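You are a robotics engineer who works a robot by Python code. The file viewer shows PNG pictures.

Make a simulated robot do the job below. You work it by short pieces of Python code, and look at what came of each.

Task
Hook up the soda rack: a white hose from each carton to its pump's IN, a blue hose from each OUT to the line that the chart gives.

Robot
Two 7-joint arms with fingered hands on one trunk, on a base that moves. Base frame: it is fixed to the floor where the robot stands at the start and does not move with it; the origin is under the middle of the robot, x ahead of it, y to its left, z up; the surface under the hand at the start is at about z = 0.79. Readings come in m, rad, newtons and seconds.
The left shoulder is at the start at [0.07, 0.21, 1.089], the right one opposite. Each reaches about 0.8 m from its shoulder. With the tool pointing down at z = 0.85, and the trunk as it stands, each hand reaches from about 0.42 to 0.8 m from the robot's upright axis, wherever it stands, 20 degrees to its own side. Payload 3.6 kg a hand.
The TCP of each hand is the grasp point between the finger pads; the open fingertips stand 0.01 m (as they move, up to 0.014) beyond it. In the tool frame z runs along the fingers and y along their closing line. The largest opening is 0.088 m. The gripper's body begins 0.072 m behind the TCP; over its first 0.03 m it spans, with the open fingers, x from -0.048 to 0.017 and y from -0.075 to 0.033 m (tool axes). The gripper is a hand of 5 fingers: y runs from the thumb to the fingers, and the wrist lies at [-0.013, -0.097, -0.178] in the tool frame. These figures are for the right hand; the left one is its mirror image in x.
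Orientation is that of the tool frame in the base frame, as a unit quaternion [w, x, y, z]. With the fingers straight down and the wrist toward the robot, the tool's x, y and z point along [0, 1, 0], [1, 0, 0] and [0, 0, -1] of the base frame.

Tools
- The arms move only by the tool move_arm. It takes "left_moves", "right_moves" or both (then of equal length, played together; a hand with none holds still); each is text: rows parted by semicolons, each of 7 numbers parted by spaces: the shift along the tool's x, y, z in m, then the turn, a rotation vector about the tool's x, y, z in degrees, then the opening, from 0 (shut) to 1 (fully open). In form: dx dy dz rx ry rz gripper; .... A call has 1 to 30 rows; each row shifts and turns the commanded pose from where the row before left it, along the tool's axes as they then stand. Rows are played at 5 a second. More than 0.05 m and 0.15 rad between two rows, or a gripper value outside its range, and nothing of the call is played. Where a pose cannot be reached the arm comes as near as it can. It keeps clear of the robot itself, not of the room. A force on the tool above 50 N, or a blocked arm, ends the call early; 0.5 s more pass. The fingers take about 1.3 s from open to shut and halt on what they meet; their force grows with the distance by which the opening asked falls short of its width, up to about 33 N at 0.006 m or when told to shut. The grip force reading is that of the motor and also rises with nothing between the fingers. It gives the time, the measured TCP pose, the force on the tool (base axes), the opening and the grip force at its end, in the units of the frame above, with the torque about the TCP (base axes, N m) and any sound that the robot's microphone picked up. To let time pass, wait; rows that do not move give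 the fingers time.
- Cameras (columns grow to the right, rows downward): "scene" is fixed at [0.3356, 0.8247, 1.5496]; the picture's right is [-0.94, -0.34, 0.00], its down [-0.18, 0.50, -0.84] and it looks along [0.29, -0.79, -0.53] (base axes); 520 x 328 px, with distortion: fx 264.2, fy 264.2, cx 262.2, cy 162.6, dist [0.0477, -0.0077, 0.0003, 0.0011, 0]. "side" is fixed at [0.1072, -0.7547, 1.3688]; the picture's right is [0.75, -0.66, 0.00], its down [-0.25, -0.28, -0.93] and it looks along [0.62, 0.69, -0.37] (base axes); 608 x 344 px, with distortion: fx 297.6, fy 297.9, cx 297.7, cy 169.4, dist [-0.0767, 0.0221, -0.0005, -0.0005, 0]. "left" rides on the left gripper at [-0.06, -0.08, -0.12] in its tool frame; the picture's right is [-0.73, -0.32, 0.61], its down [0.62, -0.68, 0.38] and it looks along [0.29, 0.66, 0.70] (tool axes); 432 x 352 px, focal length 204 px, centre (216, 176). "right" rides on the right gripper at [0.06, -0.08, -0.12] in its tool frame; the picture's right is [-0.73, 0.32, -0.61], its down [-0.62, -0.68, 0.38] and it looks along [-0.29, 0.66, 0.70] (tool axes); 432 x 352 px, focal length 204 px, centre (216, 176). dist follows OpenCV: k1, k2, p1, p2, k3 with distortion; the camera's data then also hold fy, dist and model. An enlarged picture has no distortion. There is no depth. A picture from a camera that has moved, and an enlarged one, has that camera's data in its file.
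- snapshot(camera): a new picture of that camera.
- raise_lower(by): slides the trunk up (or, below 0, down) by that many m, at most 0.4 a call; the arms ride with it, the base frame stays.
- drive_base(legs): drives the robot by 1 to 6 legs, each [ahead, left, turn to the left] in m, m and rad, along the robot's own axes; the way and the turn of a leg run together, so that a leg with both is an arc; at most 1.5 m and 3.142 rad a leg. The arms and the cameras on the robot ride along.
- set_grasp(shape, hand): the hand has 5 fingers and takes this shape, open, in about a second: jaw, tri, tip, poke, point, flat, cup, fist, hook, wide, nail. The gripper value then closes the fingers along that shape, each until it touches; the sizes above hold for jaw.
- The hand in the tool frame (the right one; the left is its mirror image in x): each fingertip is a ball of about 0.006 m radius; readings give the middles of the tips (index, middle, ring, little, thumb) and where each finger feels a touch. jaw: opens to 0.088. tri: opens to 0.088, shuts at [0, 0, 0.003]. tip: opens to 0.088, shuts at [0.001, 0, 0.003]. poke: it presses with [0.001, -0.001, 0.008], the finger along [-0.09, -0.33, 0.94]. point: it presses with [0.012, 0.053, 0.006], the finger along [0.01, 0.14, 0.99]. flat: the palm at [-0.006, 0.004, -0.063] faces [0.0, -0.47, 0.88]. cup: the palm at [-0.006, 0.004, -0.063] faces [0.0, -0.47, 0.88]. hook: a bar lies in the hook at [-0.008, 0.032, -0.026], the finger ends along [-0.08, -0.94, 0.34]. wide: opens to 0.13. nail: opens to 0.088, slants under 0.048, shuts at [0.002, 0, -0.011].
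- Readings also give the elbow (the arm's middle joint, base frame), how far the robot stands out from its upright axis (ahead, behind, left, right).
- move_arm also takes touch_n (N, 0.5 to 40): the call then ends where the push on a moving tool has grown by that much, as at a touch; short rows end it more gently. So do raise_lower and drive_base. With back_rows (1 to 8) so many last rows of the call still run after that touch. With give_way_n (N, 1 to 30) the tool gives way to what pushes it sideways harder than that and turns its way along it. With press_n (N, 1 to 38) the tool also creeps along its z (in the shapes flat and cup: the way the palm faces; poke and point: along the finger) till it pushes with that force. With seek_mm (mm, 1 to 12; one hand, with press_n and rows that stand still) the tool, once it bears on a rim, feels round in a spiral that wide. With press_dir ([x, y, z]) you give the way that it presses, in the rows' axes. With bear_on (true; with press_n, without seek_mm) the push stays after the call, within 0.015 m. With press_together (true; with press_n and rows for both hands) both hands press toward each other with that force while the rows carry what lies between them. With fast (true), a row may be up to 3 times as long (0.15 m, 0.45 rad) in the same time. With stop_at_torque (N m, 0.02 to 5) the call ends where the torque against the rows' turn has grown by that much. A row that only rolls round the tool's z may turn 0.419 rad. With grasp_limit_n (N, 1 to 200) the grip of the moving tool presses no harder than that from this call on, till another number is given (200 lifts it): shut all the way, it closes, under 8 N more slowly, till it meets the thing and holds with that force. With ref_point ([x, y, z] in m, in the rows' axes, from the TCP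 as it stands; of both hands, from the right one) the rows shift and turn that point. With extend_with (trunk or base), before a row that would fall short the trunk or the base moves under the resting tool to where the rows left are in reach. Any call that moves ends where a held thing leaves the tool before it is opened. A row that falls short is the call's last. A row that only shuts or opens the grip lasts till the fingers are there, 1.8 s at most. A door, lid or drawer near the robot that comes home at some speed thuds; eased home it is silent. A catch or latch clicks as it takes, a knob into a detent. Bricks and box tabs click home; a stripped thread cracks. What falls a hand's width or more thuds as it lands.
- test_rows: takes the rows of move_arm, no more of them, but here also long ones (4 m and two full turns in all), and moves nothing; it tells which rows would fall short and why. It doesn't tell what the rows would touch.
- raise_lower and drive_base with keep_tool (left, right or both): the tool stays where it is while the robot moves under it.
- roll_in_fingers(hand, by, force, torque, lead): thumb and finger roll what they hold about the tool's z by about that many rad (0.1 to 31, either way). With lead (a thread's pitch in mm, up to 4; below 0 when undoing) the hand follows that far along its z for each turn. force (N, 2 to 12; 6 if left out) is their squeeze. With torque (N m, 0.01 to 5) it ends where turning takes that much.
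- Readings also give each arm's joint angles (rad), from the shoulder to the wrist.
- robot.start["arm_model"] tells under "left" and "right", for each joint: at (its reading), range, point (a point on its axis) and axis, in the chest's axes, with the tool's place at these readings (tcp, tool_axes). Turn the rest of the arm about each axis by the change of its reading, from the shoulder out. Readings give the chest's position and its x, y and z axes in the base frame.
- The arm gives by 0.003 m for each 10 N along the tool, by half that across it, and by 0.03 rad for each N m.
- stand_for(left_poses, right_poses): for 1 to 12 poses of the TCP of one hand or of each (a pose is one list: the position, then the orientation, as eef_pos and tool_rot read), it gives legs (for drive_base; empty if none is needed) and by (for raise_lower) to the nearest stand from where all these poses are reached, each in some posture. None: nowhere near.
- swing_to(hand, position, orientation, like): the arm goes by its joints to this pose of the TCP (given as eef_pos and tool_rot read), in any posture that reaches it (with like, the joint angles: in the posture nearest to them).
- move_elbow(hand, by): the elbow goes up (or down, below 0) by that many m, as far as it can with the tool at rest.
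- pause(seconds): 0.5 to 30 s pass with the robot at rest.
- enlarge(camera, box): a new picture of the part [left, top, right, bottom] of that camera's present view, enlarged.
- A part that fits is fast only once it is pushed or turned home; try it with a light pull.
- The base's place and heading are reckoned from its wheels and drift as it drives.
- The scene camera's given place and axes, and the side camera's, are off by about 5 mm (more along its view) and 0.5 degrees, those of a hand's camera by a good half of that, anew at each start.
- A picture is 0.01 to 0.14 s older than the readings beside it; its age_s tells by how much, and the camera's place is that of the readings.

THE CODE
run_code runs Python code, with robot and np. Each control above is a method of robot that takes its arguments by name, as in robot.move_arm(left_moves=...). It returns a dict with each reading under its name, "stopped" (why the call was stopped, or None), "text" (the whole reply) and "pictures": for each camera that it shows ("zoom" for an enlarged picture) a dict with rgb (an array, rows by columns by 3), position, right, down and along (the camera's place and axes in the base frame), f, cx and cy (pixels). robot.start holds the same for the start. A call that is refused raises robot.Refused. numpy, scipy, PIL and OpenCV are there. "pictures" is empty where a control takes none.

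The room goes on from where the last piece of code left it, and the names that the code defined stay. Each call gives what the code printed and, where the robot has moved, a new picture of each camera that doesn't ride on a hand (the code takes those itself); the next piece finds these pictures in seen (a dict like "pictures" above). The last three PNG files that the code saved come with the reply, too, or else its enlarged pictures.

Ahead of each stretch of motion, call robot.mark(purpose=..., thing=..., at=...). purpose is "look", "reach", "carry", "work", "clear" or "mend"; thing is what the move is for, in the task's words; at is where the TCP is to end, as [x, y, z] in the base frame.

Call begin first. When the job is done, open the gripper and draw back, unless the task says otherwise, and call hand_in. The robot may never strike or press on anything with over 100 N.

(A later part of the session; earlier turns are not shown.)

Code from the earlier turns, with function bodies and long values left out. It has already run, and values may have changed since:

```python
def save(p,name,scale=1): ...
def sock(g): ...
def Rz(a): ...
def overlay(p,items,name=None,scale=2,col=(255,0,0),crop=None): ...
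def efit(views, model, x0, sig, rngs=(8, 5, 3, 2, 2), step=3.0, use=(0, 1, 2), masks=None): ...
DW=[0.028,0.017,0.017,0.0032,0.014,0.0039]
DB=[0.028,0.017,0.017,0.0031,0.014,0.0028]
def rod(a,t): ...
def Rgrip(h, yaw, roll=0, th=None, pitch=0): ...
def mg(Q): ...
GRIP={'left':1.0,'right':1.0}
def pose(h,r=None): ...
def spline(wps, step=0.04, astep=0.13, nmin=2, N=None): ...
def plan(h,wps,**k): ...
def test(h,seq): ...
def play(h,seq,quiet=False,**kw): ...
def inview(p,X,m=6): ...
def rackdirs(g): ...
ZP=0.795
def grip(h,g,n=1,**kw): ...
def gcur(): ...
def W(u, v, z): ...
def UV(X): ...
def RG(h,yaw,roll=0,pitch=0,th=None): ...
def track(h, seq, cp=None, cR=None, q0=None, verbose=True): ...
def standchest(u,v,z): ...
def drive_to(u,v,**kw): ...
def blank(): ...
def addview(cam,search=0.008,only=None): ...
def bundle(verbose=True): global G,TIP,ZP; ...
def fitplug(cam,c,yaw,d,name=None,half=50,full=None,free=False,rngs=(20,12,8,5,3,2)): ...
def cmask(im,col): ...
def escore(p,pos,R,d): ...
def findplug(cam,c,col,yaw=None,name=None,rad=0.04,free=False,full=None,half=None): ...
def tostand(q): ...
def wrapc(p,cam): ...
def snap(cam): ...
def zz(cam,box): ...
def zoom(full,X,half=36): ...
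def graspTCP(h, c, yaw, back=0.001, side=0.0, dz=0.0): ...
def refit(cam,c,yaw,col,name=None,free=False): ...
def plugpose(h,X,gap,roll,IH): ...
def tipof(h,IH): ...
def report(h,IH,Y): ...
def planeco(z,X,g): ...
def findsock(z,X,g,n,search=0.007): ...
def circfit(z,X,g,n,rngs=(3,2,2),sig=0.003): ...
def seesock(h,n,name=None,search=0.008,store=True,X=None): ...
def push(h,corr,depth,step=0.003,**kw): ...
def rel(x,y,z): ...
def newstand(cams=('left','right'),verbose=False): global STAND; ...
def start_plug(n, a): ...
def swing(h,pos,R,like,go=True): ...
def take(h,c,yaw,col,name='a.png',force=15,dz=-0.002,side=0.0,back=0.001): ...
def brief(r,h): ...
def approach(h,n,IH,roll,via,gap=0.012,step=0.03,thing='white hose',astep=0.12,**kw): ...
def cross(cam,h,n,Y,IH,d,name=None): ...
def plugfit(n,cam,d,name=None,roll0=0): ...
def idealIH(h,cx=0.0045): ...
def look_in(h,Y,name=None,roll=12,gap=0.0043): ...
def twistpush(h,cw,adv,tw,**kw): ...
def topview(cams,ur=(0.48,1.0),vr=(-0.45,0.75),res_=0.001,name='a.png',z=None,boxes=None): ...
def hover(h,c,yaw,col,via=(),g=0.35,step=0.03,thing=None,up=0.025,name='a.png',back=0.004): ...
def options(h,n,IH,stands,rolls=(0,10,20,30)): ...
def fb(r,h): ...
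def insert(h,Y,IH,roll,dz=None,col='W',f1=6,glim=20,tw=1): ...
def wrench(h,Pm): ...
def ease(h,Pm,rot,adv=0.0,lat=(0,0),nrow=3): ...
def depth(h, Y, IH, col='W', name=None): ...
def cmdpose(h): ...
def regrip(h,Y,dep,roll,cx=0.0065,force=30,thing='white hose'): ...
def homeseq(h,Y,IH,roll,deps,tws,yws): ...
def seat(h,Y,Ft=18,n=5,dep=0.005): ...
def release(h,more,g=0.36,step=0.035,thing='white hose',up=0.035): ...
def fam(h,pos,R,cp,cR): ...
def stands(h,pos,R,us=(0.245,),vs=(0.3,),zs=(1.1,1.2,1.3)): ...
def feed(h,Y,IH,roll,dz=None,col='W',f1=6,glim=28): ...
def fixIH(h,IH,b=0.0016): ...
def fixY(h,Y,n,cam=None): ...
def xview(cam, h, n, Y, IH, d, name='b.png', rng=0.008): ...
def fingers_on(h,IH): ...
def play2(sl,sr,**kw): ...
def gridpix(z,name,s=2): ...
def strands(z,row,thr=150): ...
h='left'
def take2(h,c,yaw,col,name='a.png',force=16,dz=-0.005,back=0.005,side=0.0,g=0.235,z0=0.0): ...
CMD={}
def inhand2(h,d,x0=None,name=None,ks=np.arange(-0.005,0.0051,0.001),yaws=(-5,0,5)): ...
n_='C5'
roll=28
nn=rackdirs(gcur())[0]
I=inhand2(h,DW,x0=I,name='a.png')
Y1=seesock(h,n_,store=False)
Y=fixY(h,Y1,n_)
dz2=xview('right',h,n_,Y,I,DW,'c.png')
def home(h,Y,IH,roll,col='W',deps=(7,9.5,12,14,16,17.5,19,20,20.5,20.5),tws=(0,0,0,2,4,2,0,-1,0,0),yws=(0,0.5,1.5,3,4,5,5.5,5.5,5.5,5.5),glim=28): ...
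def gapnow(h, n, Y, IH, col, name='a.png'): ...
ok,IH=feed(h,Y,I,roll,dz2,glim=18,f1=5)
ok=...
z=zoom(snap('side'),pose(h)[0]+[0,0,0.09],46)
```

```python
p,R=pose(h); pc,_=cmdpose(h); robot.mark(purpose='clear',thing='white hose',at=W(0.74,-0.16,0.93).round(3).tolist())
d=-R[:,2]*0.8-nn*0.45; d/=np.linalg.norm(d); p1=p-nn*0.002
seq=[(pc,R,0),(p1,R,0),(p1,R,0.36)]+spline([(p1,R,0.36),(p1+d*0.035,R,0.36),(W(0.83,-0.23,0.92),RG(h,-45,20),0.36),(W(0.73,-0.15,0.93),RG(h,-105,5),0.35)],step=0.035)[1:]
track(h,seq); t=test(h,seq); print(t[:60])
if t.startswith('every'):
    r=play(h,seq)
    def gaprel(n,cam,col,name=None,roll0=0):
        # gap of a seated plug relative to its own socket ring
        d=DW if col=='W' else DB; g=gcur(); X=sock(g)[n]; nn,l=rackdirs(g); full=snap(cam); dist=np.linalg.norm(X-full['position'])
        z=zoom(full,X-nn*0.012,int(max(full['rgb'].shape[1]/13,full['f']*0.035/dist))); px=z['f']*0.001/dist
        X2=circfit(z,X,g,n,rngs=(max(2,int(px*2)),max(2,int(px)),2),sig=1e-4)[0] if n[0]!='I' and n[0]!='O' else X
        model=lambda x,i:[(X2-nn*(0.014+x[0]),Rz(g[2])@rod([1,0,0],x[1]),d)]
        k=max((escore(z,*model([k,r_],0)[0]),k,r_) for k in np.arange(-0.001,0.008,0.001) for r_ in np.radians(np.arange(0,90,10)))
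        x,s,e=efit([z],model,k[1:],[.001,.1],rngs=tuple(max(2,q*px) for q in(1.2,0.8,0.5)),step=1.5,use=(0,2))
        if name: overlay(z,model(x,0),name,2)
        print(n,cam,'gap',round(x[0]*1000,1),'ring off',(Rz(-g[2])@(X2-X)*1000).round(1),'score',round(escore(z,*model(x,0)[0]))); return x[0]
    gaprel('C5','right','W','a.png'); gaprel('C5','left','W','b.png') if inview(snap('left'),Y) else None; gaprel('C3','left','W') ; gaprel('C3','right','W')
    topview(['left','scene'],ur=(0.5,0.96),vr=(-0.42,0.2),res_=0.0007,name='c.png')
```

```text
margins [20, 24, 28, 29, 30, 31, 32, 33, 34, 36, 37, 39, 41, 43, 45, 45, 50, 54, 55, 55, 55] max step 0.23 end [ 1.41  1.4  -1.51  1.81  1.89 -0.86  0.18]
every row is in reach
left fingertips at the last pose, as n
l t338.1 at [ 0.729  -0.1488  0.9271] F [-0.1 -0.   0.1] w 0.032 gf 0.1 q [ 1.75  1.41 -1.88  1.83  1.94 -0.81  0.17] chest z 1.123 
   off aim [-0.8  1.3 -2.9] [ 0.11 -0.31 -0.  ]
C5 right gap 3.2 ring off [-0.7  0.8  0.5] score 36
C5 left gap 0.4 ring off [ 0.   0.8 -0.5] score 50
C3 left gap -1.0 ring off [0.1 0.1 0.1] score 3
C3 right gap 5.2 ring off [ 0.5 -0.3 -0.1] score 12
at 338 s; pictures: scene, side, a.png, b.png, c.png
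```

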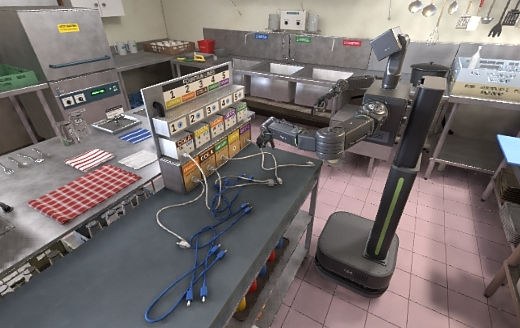

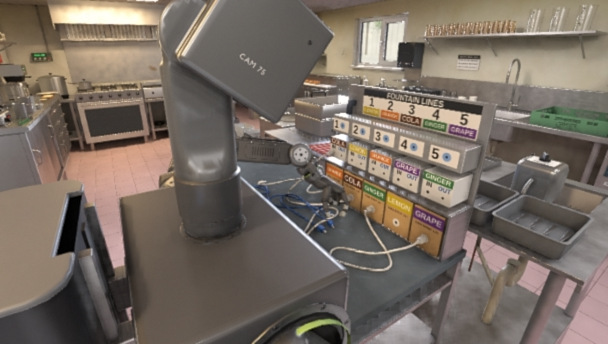

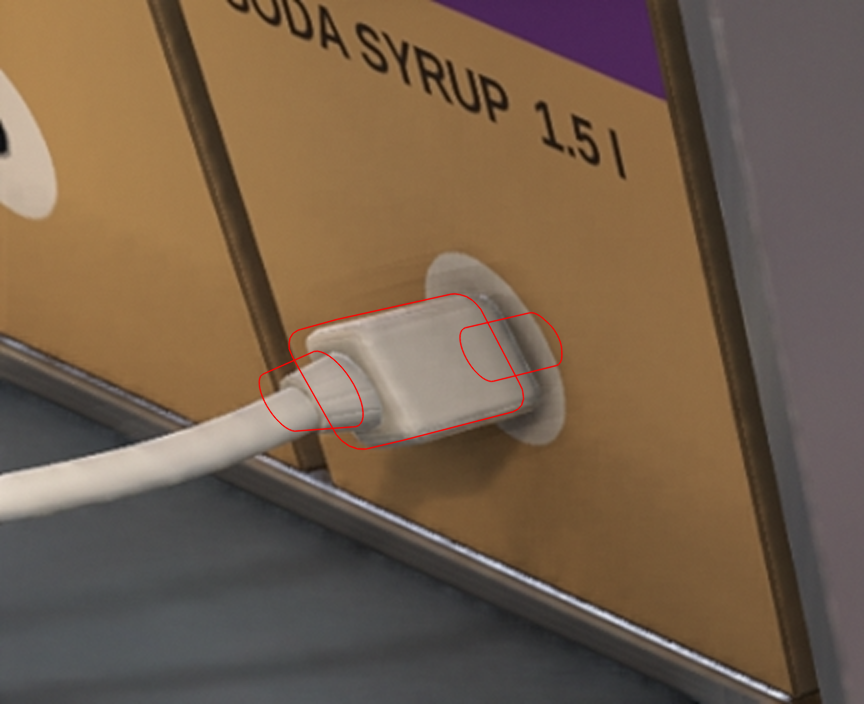

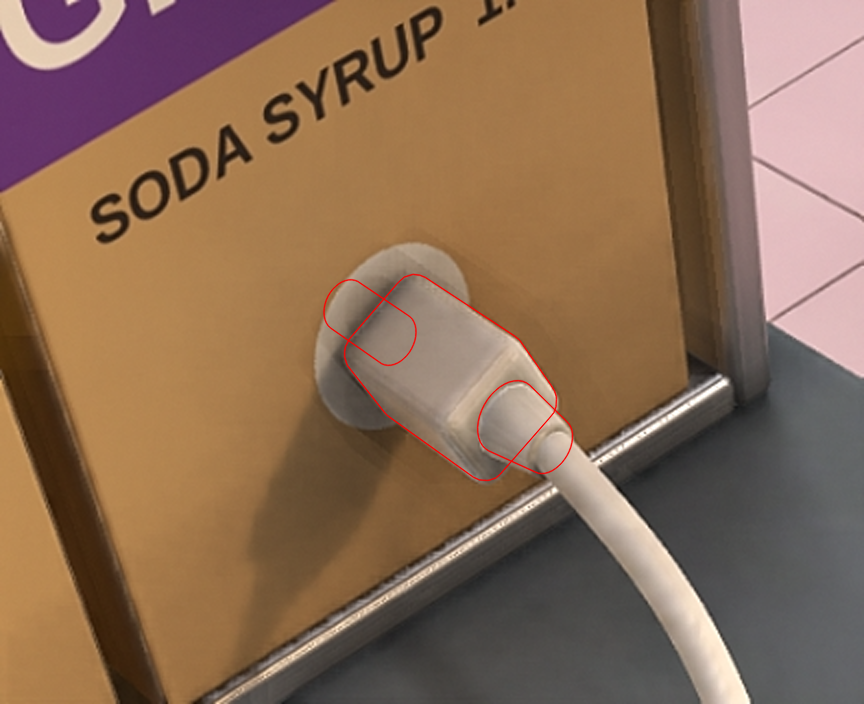

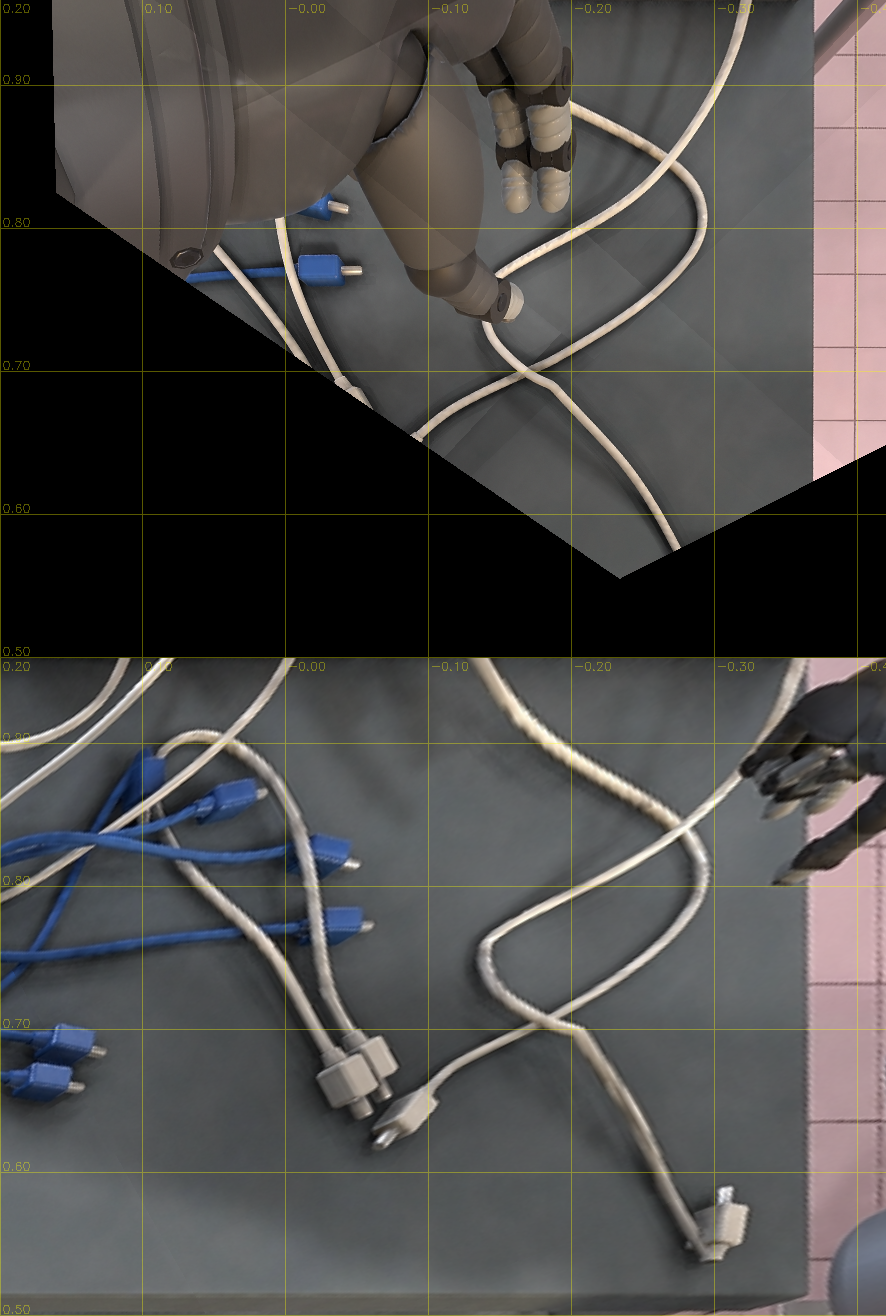

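```python
robot.mark(purpose='reach',thing='white hose',at=W(0.68,-0.055,0.803).round(3).tolist())
drive_to(0.245,-0.365)
cD1,yD1=findplug('scene',W(0.665,-0.04,ZP),'W',yaw=np.radians(-152)+gcur()[2],rad=0.001)
ax=np.array([np.cos(yD1),np.sin(yD1),0]); lf=np.array([-ax[1],ax[0],0]); cD2=cD1+lf*0.0185
pg,Rg=graspTCP(h,cD2,yD1,back=0.02)
seq=plan(h,[(pg+[0,0,0.035],Rg,0.35)],step=0.03); track(h,seq); t=test(h,seq); print(t[:60])
if t.startswith('every'):
    r=play(h,seq); topview(['left'],ur=(0.6,0.78),vr=(-0.14,0.04),res_=0.00025,name='a.png',z=ZP); save(zoom(snap(h),cD2,70),'b.png',2)
```

```text
drove [0.001 0.087] 0 now [ 0.248 -0.367  1.122] hd -0.0122 [0.1846, -0.3885, -0.167] t 339.9 
plug W scene [ 0.6619 -0.039   0.7987] yaw -150.6 moved [-2.9  1.5  0. ] score 70 
margins [59, 56, 52, 46, 39, 31, 25, 22] max step 0.2 end [ 1.35  1.23 -1.7   1.44  2.37 -1.19 -0.98]
every row is in reach
left fingertips at the last pose, as n
l t341.9 at [ 0.6911 -0.0424  0.8388] F [ 0.9 -1.1  0.4] w 0.0319 gf 0.0 q [ 1.43  1.23 -1.8   1.44  2.42 -1.17 -1.  ] chest z 1.123 
   off aim [2.2 1.8 0.3] [-0.26  0.35  0.11]
at 342 s; pictures: scene, side, a.png, b.png
```

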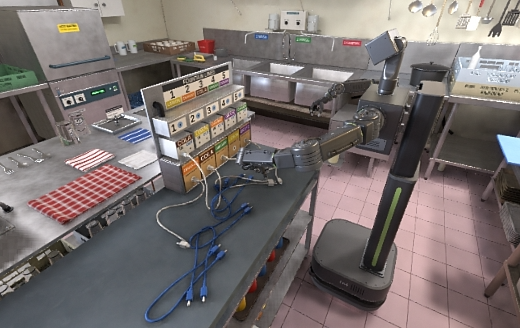

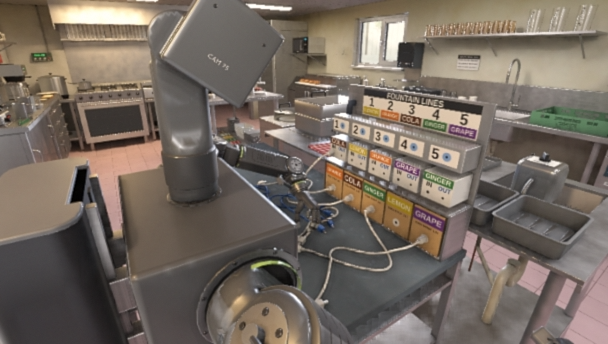

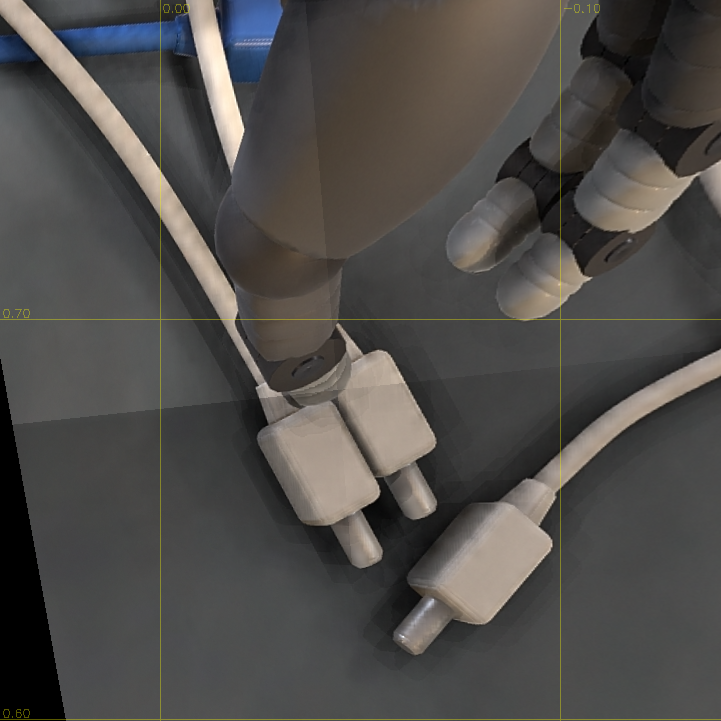

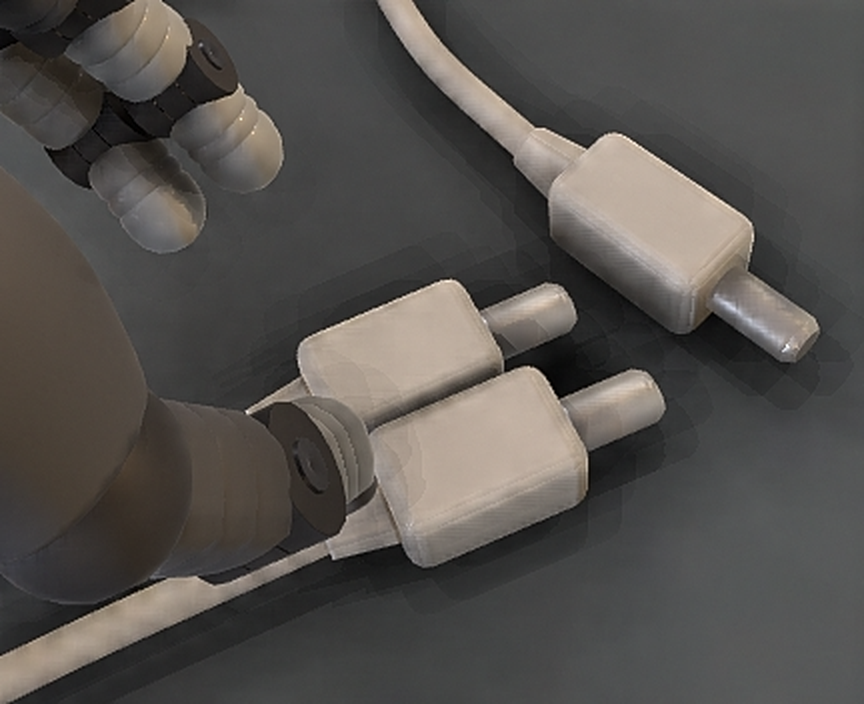

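```python
cD1,yD1,_=refit(h,cD1,yD1,'W'); ax=np.array([np.cos(yD1),np.sin(yD1),0]); lf=np.array([-ax[1],ax[0],0])
cD2,yD2,_=refit(h,W(0.674,-0.056,ZP),yD1,'W','a.png')
p,R=pose(h); Rg=Rgrip(h,yD1); a=np.r_[(cD1+lf*(0.003+0.0218)-ax*0.003)[:2],0.8153]; b=a-lf*0.009
pg,Rg2=graspTCP(h,cD2,yD2,back=0.003)
seq=[(p,R,0.35),((p+a)/2+[0,0,0.004],Rg,0.35),(a+[0,0,0.006],Rg,0.35),(a+[0,0,0.002],Rg,0.35),(a,Rg,0.35),(a,Rg,0.35),((a+b)/2,Rg,0.43),(b,Rg,0.51),(b,Rg,0.51),(b+[0,0,0.007],Rg,0.51),(np.r_[pg[:2],0.8245],Rg2,0.33),(np.r_[pg[:2],0.8245],Rg2,0.33)]
print(test(h,seq)[:40]); r=play(h,seq); save(zoom(snap(h),cD2,70),'b.png',2)
```

```text
refit [ 0.664  -0.0389  0.7987] yaw -151.4 moved [ 2.1 -0.3  0. ] score 66
refit [ 0.6711 -0.0551  0.7987] yaw -151.8 moved [-2.7  1.3  0. ] score 33
every row is in reach
left fingertips at
l t344.6 at [ 0.6717 -0.0544  0.824 ] F [-0.1  0.2 -0.2] w 0.0269 gf 0.1 q [ 1.43  1.25 -1.85  1.52  2.4  -1.11 -1.01] chest z 1.123 
   off aim [-3.1 -1.  -0.5] [ 0.05 -0.02 -0.16]
at 345 s; pictures: scene, side, a.png, b.png
```

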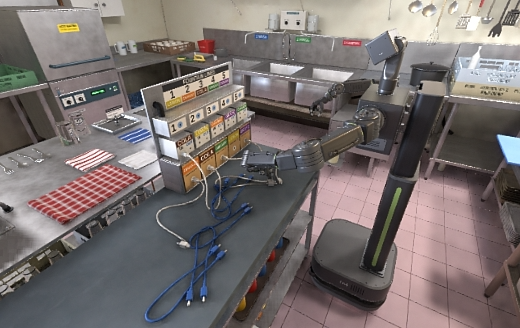

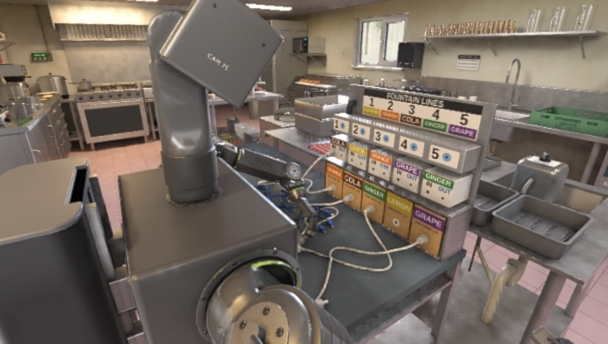

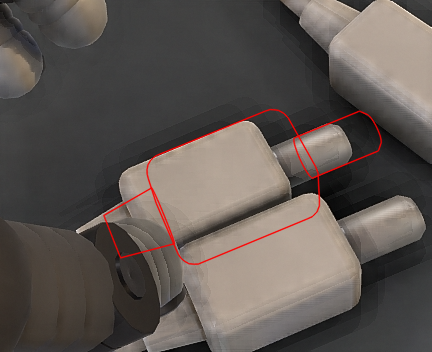

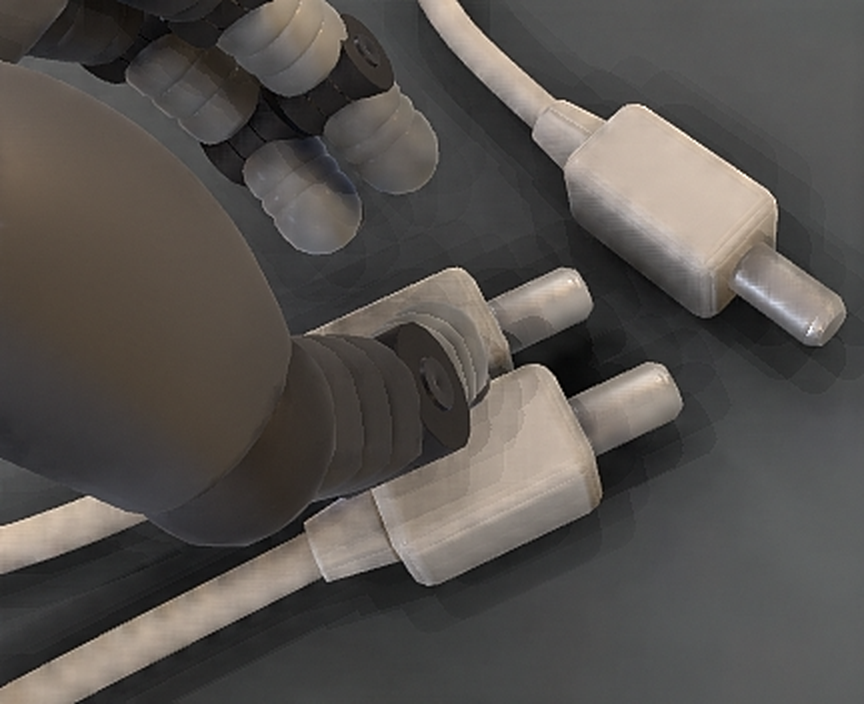

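```python
def refit2(cam,c,yaw,col,name=None,rx=0.008,ry=0.004,ra=(-8,0,8)):
    d=DW if col=='W' else DB; full=snap(cam); dist=np.linalg.norm(c-full['position']); z=zoom(full,c,int(np.clip(full['f']*0.045/dist,36,120))); best=None
    for a in yaw+np.radians(ra):
        for x in np.arange(-rx,rx+1e-5,0.0015):
            for y in np.arange(-ry,ry+1e-5,0.0015):
                cc=c+Rz(yaw)@[x,y,0]; s=escore(z,cc,Rz(a),d)
                if best is None or s>best[0]: best=(s,cc,a)
    return refit(cam,best[1],best[2],col,name)
cD1,yD1,_=refit2(h,cD1,yD1,'W',rx=0.003,ry=0.003,ra=(0,))
cD2=cD1+lf*0.0182-ax*0.0045
p,R=pose(h); a=np.r_[(cD1+lf*(0.003+0.0205)-ax*0.002)[:2],0.8135]
seq=[(p,R,0.33),(a+[0,0,0.007],Rg,0.33),(a+[0,0,0.003],Rg,0.33),(a,Rg,0.33),(a,Rg,0.33),(a,Rg,0.33)]
r=play(h,seq); save(zoom(snap(h),cD2,70),'b.png',2)
```

```text
refit [ 0.6632 -0.0389  0.7987] yaw -150.9 moved [0.7 0.7 0. ] score 60
l t345.9 at [ 0.6782 -0.0599  0.8153] F [1.1 0.5 9.4] w 0.0306 gf 0.1 q [ 1.41  1.22 -1.85  1.49  2.41 -1.09 -1.01] chest z 1.122 
    {'left_touch': [None, None, None, None, [3, -22, 9]]}
   off aim [ 1.8 -1.7  1.8] [ 0.4   0.07 -0.13]
at 346 s; pictures: scene, side, b.png
```

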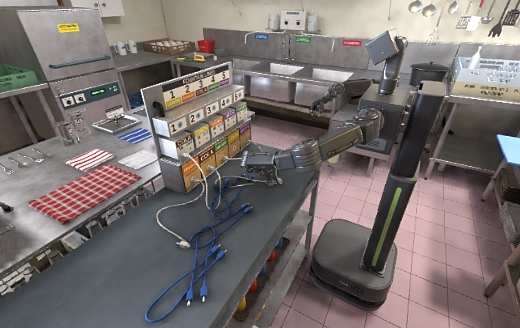

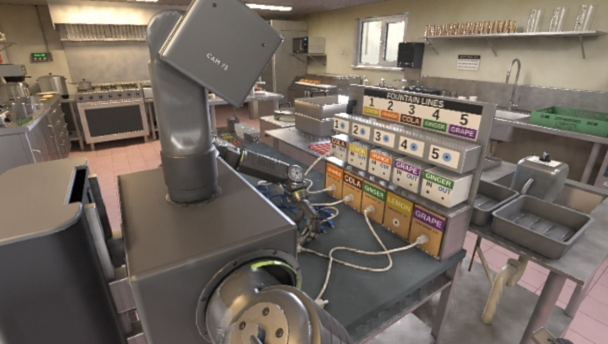

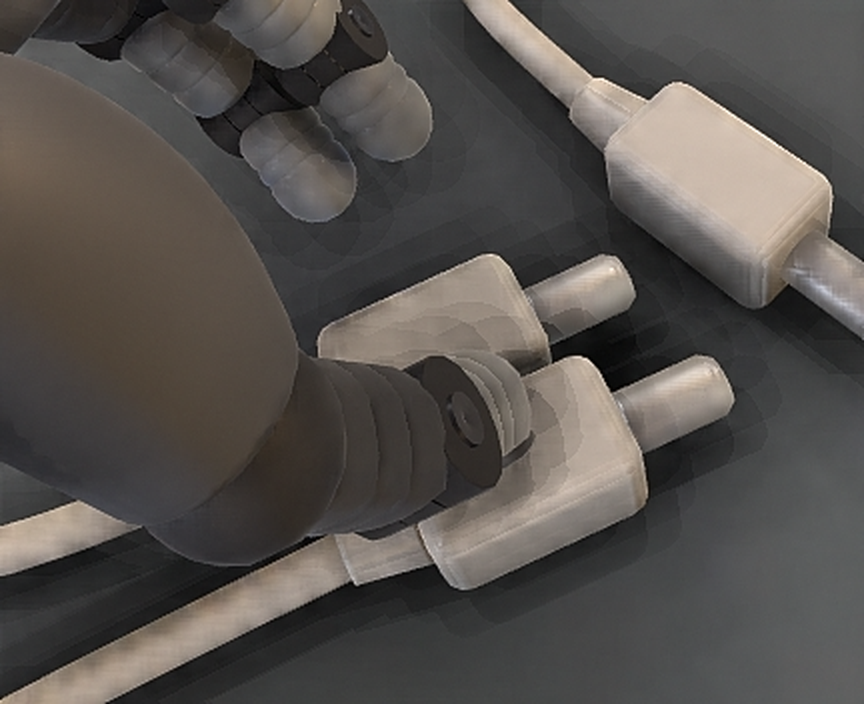

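```python
a1=a+[0,0,0.0007]; b=a1-lf*0.009
seq=[(a,Rg,0.33),(a1-lf*0.003,Rg,0.40),(a1-lf*0.006,Rg,0.47),(b,Rg,0.55),(b,Rg,0.55),(b,Rg,0.55)]
r=play(h,seq); print(r['left_fingertips']); save(zoom(snap(h),cD2,70),'b.png',2)
```

```text
l t347.3 at [ 0.6745 -0.0508  0.8135] F [-0.2 -0.3  0.5] w 0.0491 gf 0.1 q [ 1.4   1.24 -1.85  1.49  2.42 -1.1  -1.04] chest z 1.122 
   off aim [ 2.5 -0.5 -0.7] [ 0.17 -0.11 -0.2 ]
[[-0.0073, 0.0311, 0.0027], [0.007, 0.0301, 0.0026], [0.0208, -0.0056, -0.0465], [0.0312, -0.0069, -0.0514], [-0.0005, -0.0327, 0.0014]]
at 347 s; pictures: scene, side, b.png
```

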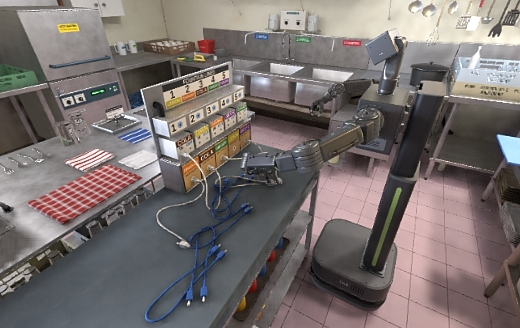

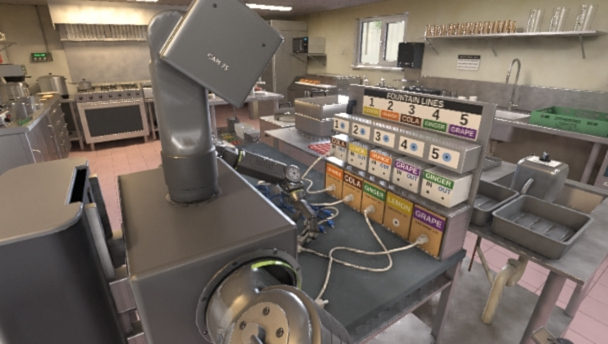

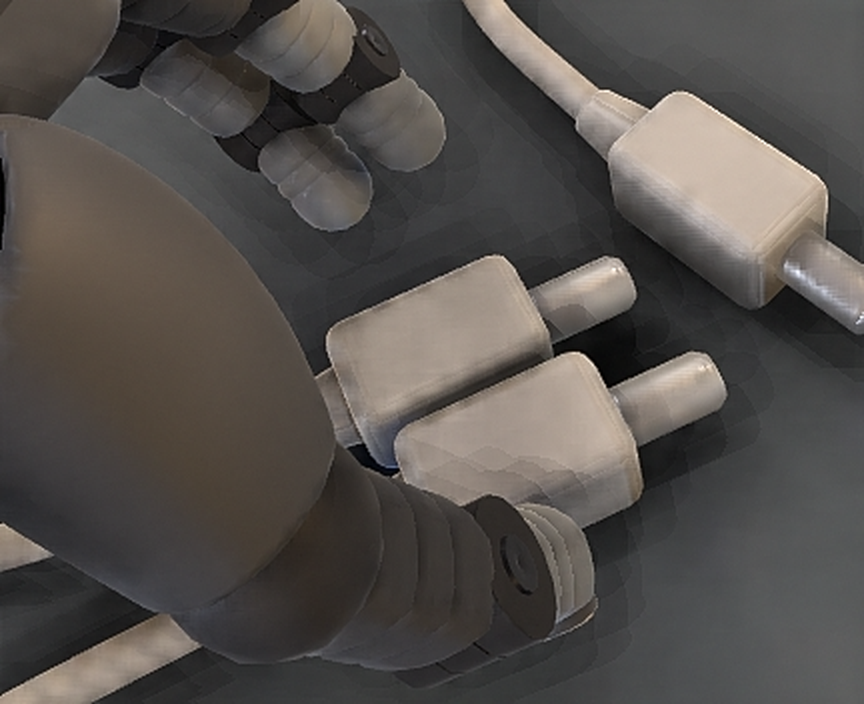

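```python
cD2,yD2,_=refit2(h,cD2,yD1,'W','a.png',rx=0.006,ry=0.003,ra=(0,)); cD1,yD1,_=refit2(h,cD1,yD1,'W',rx=0.003,ry=0.003,ra=(0,))
ax=np.array([np.cos(yD2),np.sin(yD2),0]); lf=np.array([-ax[1],ax[0],0]); print((cD1-cD2)@ax,(cD1-cD2)@lf)
Rg=Rgrip(h,yD2)
def thumbat(x,y,z,g): 
    t=np.array([0,-(g*0.044+0.007),0.0022]); P=cD2+ax*x+lf*y-Rg@t; P[2]=z; return (P,Rg,g)
p,R=pose(h)
seq=[(p,R,0.55),(p+[0,0,0.008],R,0.55),thumbat(-0.018,-0.02,0.824,0.48),thumbat(-0.031,-0.0105,0.822,0.42),thumbat(-0.031,-0.0105,0.814,0.42),thumbat(-0.031,-0.0105,0.808,0.42),thumbat(-0.031,-0.0105,0.8055,0.42),thumbat(-0.030,-0.019,0.8055,0.42),thumbat(-0.028,-0.029,0.8055,0.42),thumbat(-0.028,-0.029,0.8055,0.42)]
print(test(h,seq)[:40]); r=play(h,seq); save(zoom(snap(h),cD2,70),'b.png',2)
```

```text
refit [ 0.6746 -0.0525  0.7987] yaw -151.2 moved [ 0.6 -0.5  0. ] score 50
refit [ 0.6626 -0.0384  0.7987] yaw -151.0 moved [-0.1 -0.9  0. ] score 52
0.0037302874098808624 -0.018152142859136192
every row is in reach
left fingertips at
l t349.4 at [ 0.6967 -0.0351  0.8058] F [0.5 0.2 0.4] w 0.0353 gf 0.0 q [ 1.36  1.16 -1.81  1.33  2.45 -1.16 -1.1 ] chest z 1.124 
   off aim [-1.5  0.6  0.3] [0.26 0.16 0.22]
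at 349 s; pictures: scene, side, a.png, b.png
```

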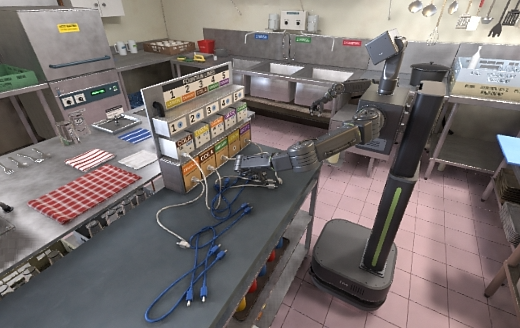

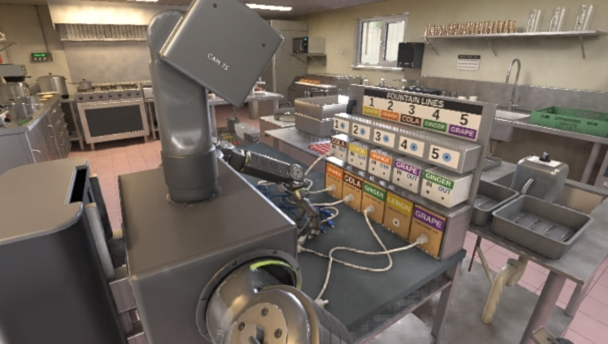

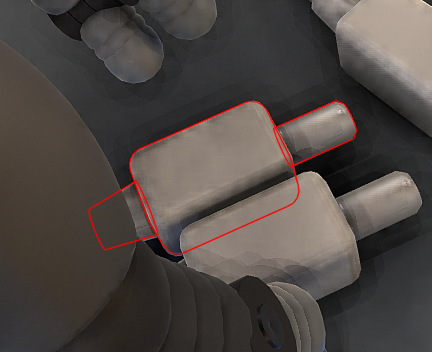

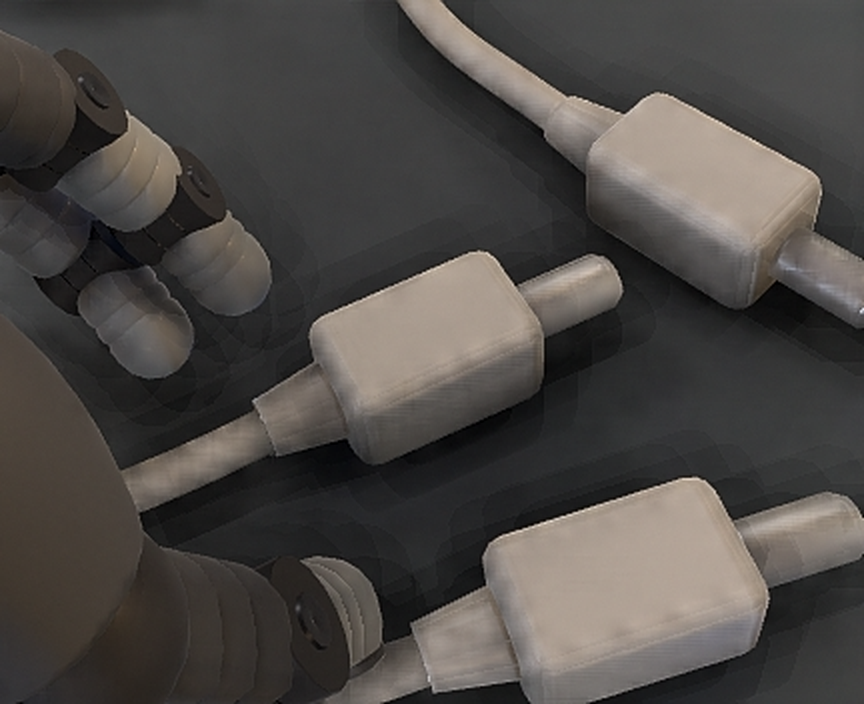

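```python
def take3(h,c,yaw,col,name='a.png',force=16,dz=-0.0045,back=0.003,side=0.0,g=0.235,z0=0.0,pre=None):
    pg,Rg=graspTCP(h,c,yaw,dz=dz,side=side,back=back); pg[2]+=z0; p,R=pose(h); zt=pg[2]-dz
    if pre is None:
        top=np.r_[pg[:2],min(p[2],zt+0.014)]
        seq=spline([(p,R,GRIP[h]),(top,Rg,0.29)],step=0.01,astep=0.1)+[(np.r_[pg[:2],zt+0.006],Rg,g+0.02)]
    else: seq=[(p,R,GRIP[h])]+pre
    seq+=[(np.r_[pg[:2],zt+0.001],Rg,g),(pg,Rg,g),(pg,Rg,g),(pg,Rg,0.0)]
    t=test(h,seq)
    if not t.startswith('every'): print(t[:300]); return None
    r=play(h,seq,grasp_limit_n=force); p,R=pose(h); CMD[h]=pg
    I=inhand2(h,DW if col=='W' else DB,name=name); s=1 if h=='right' else -1; cam=p+R@np.array([0.06*s,-0.08,-0.12]); cc=p+R@I[0]; d=(cc-cam)/np.linalg.norm(cc-cam); b=(ZP+z0-cc[2])/d[2]
    print('   depth bias vs table',round(b*1000,1)); fingers_on(h,(I[0]+R.T@d*b,I[1])); return I
cD2,yD2,_=refit2(h,cD2,yD2,'W',rx=0.003,ry=0.003,ra=(0,)); pg,Rg=graspTCP(h,cD2,yD2,back=0.003); p,R=pose(h)
pre=[(np.r_[(p*0.6+pg*0.4)[:2],0.806],Rg,0.34),(np.r_[(p*0.25+pg*0.75)[:2],0.806],Rg,0.29),(np.r_[pg[:2],0.806],Rg,0.27)]
I=take3(h,cD2,yD2,'W',pre=pre)
```

```text
refit [ 0.6758 -0.0521  0.7987] yaw -150.4 moved [-0.1 -0.3  0. ] score 70
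l t352.3 at [ 0.6802 -0.0523  0.8023] F [ 0.6 -1.4  5.8] w 0.0126 gf 16.0 q [ 1.36  1.2  -1.84  1.44  2.45 -1.08 -1.08] chest z 1.125 
    {'left_touch': [[-7, 9, 3], [9, 10, 6], None, None, [1, -8, 3]]}
   off aim [ 0.5 -2.6  3.3] [-0.37 -0.41 -0.19]
in hand: c [ 4.5 -1.  -2.1] rot [-0.6  1.7  0.1] sd [0.1 0.  0.5] [0.8 0.5 0.3] e 0.24
   depth bias vs table 1.7
   tips in plug frame (index,middle,thumb) [[2.9, 12.2, 4.3], [-9.4, 13.1, -1.5], [-3.3, -11.6, 1.6]]
at 352 s; pictures: scene, side, a.png
```

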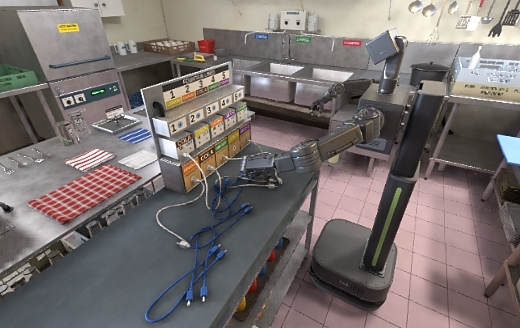

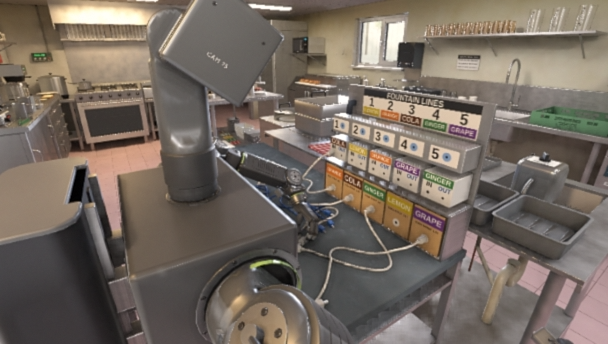

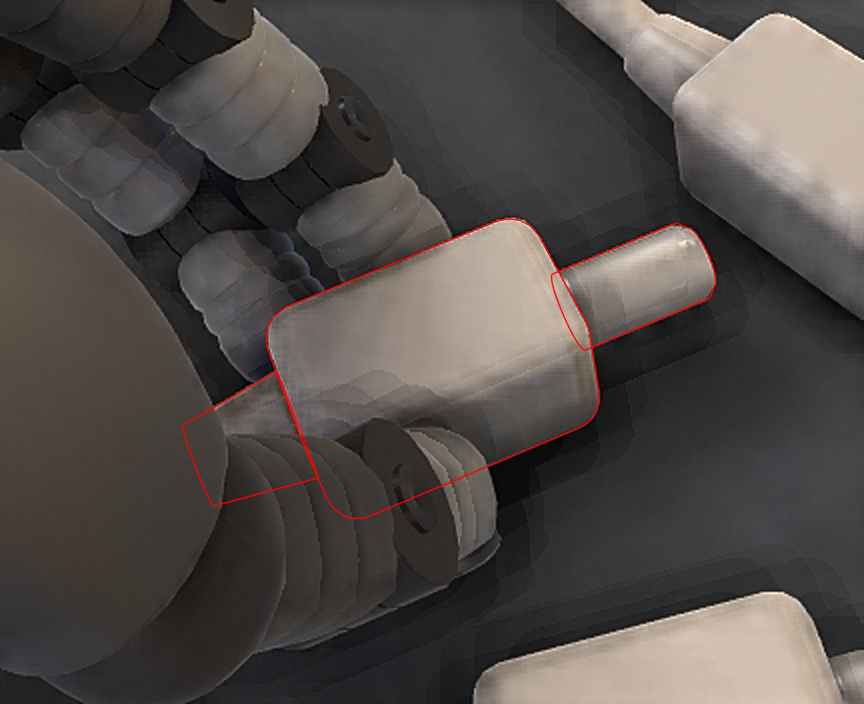

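```python
def lineup(h,n_,I,col,cams,prior=0.003):
    d=DW if col=='W' else DB
    I=inhand2(h,d,x0=I,name='a.png'); fingers_on(h,fixIH(h,I,prior))
    Y1=seesock(h,n_,store=False)
    if Y1 is None: return I,None,[]
    Y=fixY(h,Y1,n_); report(h,I,Y); dzs=[xview(cam,h,n_,Y,I,d,nm) for cam,nm in zip(cams,('b.png','c.png'))]
    return I,Y,dzs
def carry(h,n_,I,roll,via,col='W',step=0.03,gap=0.012,up=0.03,**kw):
    IH=fixIH(h,I,0.0015); p,R=pose(h); X=sock(gcur())[n_]; p1,R1=plugpose(h,X,gap,roll,IH); nn=rackdirs(gcur())[0]
    seq=[(CMD[h],R,0)]+spline([(p+[0,0,0.002],R,0),(p+[0,0,up],R,0)]+list(via)+[(p1-nn*0.02+[0,0,0.003],R1,0),(p1,R1,0)],step=step,astep=0.13)
    track(h,seq); t=test(h,seq)
    if not t.startswith('every'): print(t[:400]); return None
    robot.mark(purpose='carry',thing='white hose' if col=='W' else 'blue hose',at=plugpose(h,X,-0.014,roll,IH)[0].round(3).tolist())
    return play(h,seq,**kw)
n_='C4'; roll=26
r=carry(h,n_,I,roll,[(W(0.72,-0.11,0.875),RG(h,-112,5),0),(W(0.81,-0.17,0.885),RG(h,-55,18),0)])
if r: I,Y,dzs=lineup(h,n_,I,'W',('side','right'))
```

```text
margins [32, 31, 30, 39, 48, 57, 65, 66, 62, 60, 58, 58, 57, 50, 43, 36, 35, 34, 34, 33, 32, 28, 21, 14, 19, 24] max step 0.28 end [ 1.54  0.49 -1.89  1.23  1.16 -1.16  2.76]
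l t358.4 at [ 0.925  -0.1839  0.8394] F [ 1.1  0.3 -0.3] w 0.0119 gf 11.6 q [ 1.54  0.49 -1.88  1.24  1.15 -1.18  2.77] chest z 1.125 
    {'left_touch': [[-7, 8, 4], [8, 9, 2], None, None, [1, -9, 3]]}
   off aim [ 1.5 -0.6 -0.9] [0.36 0.22 0.14]
in hand: c [ 4.9 -0.  -1. ] rot [-3.3  1.  -0.6] sd [0.1 0.  0.5] [1.  0.5 0.4] e 0.24
   tips in plug frame (index,middle,thumb) [[2.3, 9.9, 3.5], [-10.8, 10.7, -0.9], [-3.1, -14.7, -0.1]]
C4 ncc 0.96 off prior [-0.6  1.  -2. ] depth corr 1.8 sd 0.7 w 0.69
tip-socket [-9.   0.   1.5] axis deg [-0.1  0.7]
xview side ncc 0.98 best shift along ray 1.5 [20, 23, 25, 25, 24, 24, 25, 25, 23, 22, 23, 25, 25, 26, 28, 30, 31, 39, 45, 45, 45, 44, 41, 36, 29, 24, 22, 21, 20, 19, 18, 18, 20]
xview right ncc 0.96 best shift along ray 1.5 [17, 18, 15, 12, 12, 12, 10, 11, 13, 14, 17, 17, 16, 18, 21, 22, 24, 32, 44, 52, 52, 45, 33, 22, 19, 18, 16, 14, 14, 15, 14, 15, 14]
at 359 s; pictures: scene, side, a.png, b.png, c.png
```

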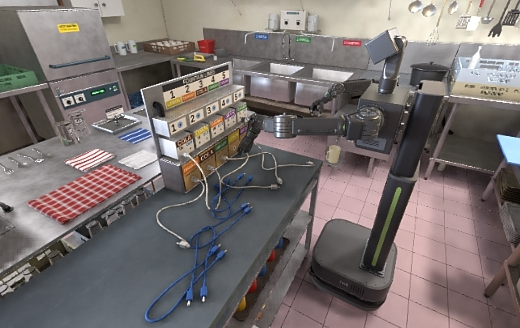

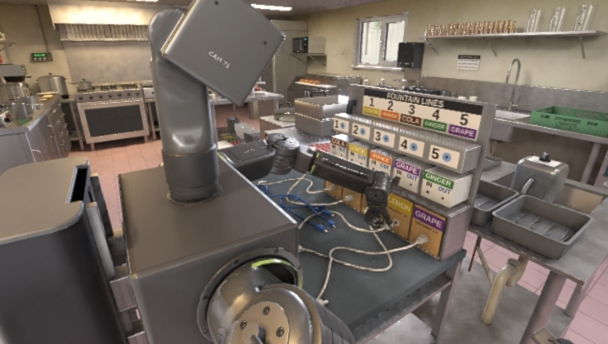

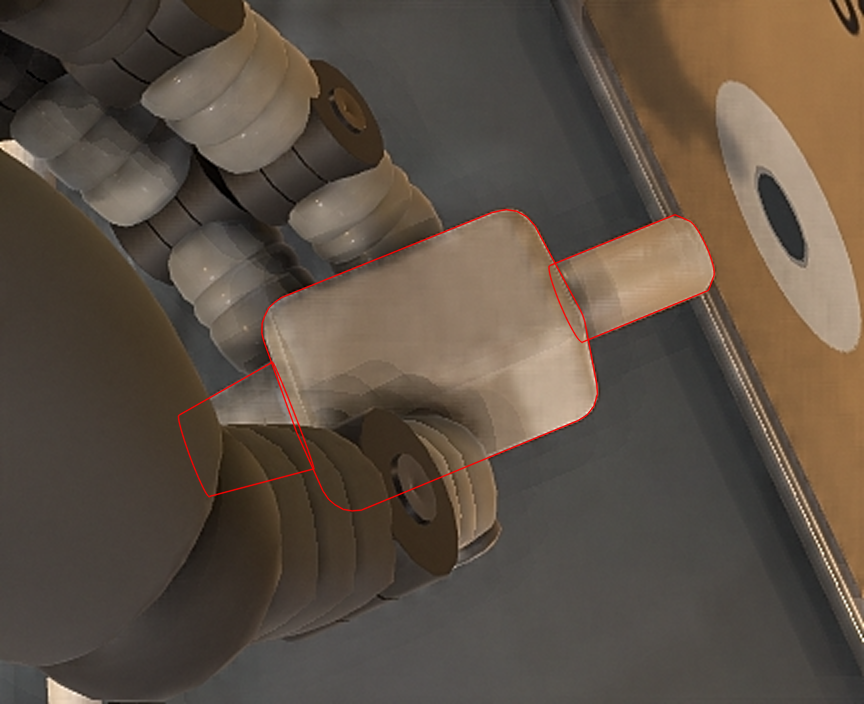

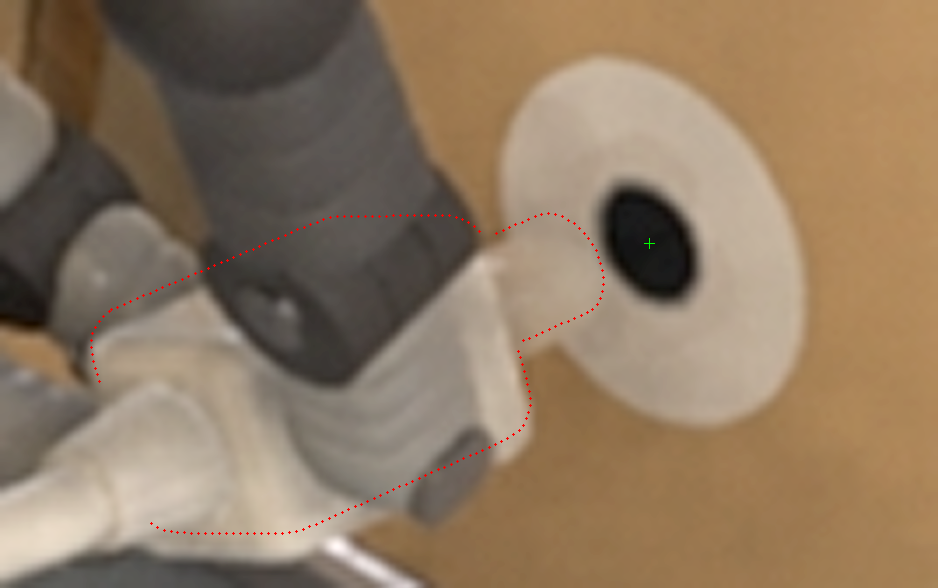

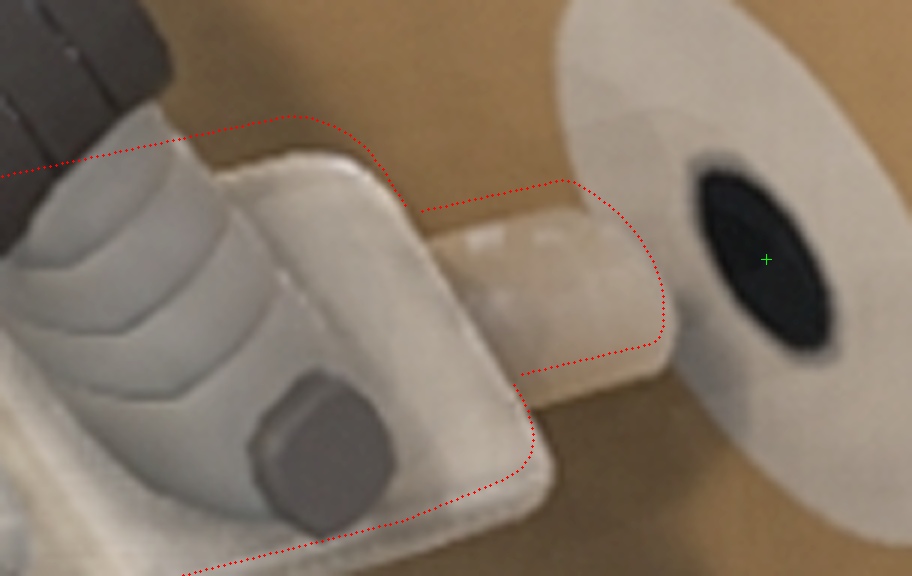

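```python
def home(h,Y,IH,roll,col='W',deps=(7,9.5,12,14,16,17.5,19,20,20.5,20.5),tws=(0,0,0,2,4,2,0,-1,0,0),yws=(0,0.5,1.5,3,4,5,5.5,5.5,5.5,5.5),glim=28):
    s=1 if h=='right' else -1; nn,l=rackdirs(gcur()); hs=homeseq(h,Y,IH,roll,deps,tws,yws); pe,Re,_=hs[-1]; cam=pe+Re@np.array([0.06*s,-0.08,-0.12])
    lim=0.981-0.010 if Y[2]<0.9 else 0.996-0.010 if Y[2]<1.05 else 2; over=UV(cam)[0]-lim; tilt=np.clip(over/(cam[2]-Y[2]),0,np.radians(5)); print('   camera over by',round(over*1000,1),'tilt',round(np.degrees(tilt),1))
    out=[]
    for (p,R,_),a in zip(hs,deps):
        T=rod(l,-tilt*np.clip((a-11)/8,0,1)); cen=p+R@(IH[0]-0.003*IH[1][:,0]); out.append((cen+T@(p-cen),T@R,0))
    r=play(h,[(*plugpose(h,Y,-0.005,roll,IH),0)]+out,quiet=True,grasp_limit_n=glim); print('  ',fb(r,h),'t',r['time_s']); F,M=wrench(h,Y+nn*0.005); print('   M',M.round(3),'cam u',UV(snap(h)['position'])[0].round(4))
    return 'snap' in str(r.get('heard'))
def plugin(h,n_,Y,I,roll,dz,col='W',**kw):
    d=DW if col=='W' else DB; ok,IH=feed(h,Y,I,roll,dz,col=col,glim=18,f1=5)
    if not ok: return False,IH
    I2=inhand2(h,d,x0=I,name='a.png'); e=report(h,fixIH(h,I2,np.linalg.norm(dz)),Y)
    if e[0]<2: print('not deep enough'); return False,IH
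    ok=home(h,Y,IH,roll,col,**kw); gapnow(h,n_,Y,IH,col); print('snap' if ok else 'NO SNAP'); return ok,IH
ok,IH=plugin(h,n_,Y,I,roll,dzs[1]*1.1)
save(zoom(snap('right'),Y-nn*0.01,36),'b.png',2)
```

```text
tip-socket [0.4 1.1 0.2] axis deg [-0.1 -0. ]
   F [-3.4 -0.3 -0.1] T [-0.02 -0.01 -0.05] gf 16.9 heard None stopped in row 6 (left hand): the force on the too
not in
at 361 s; pictures: scene, side, a.png, b.png
```

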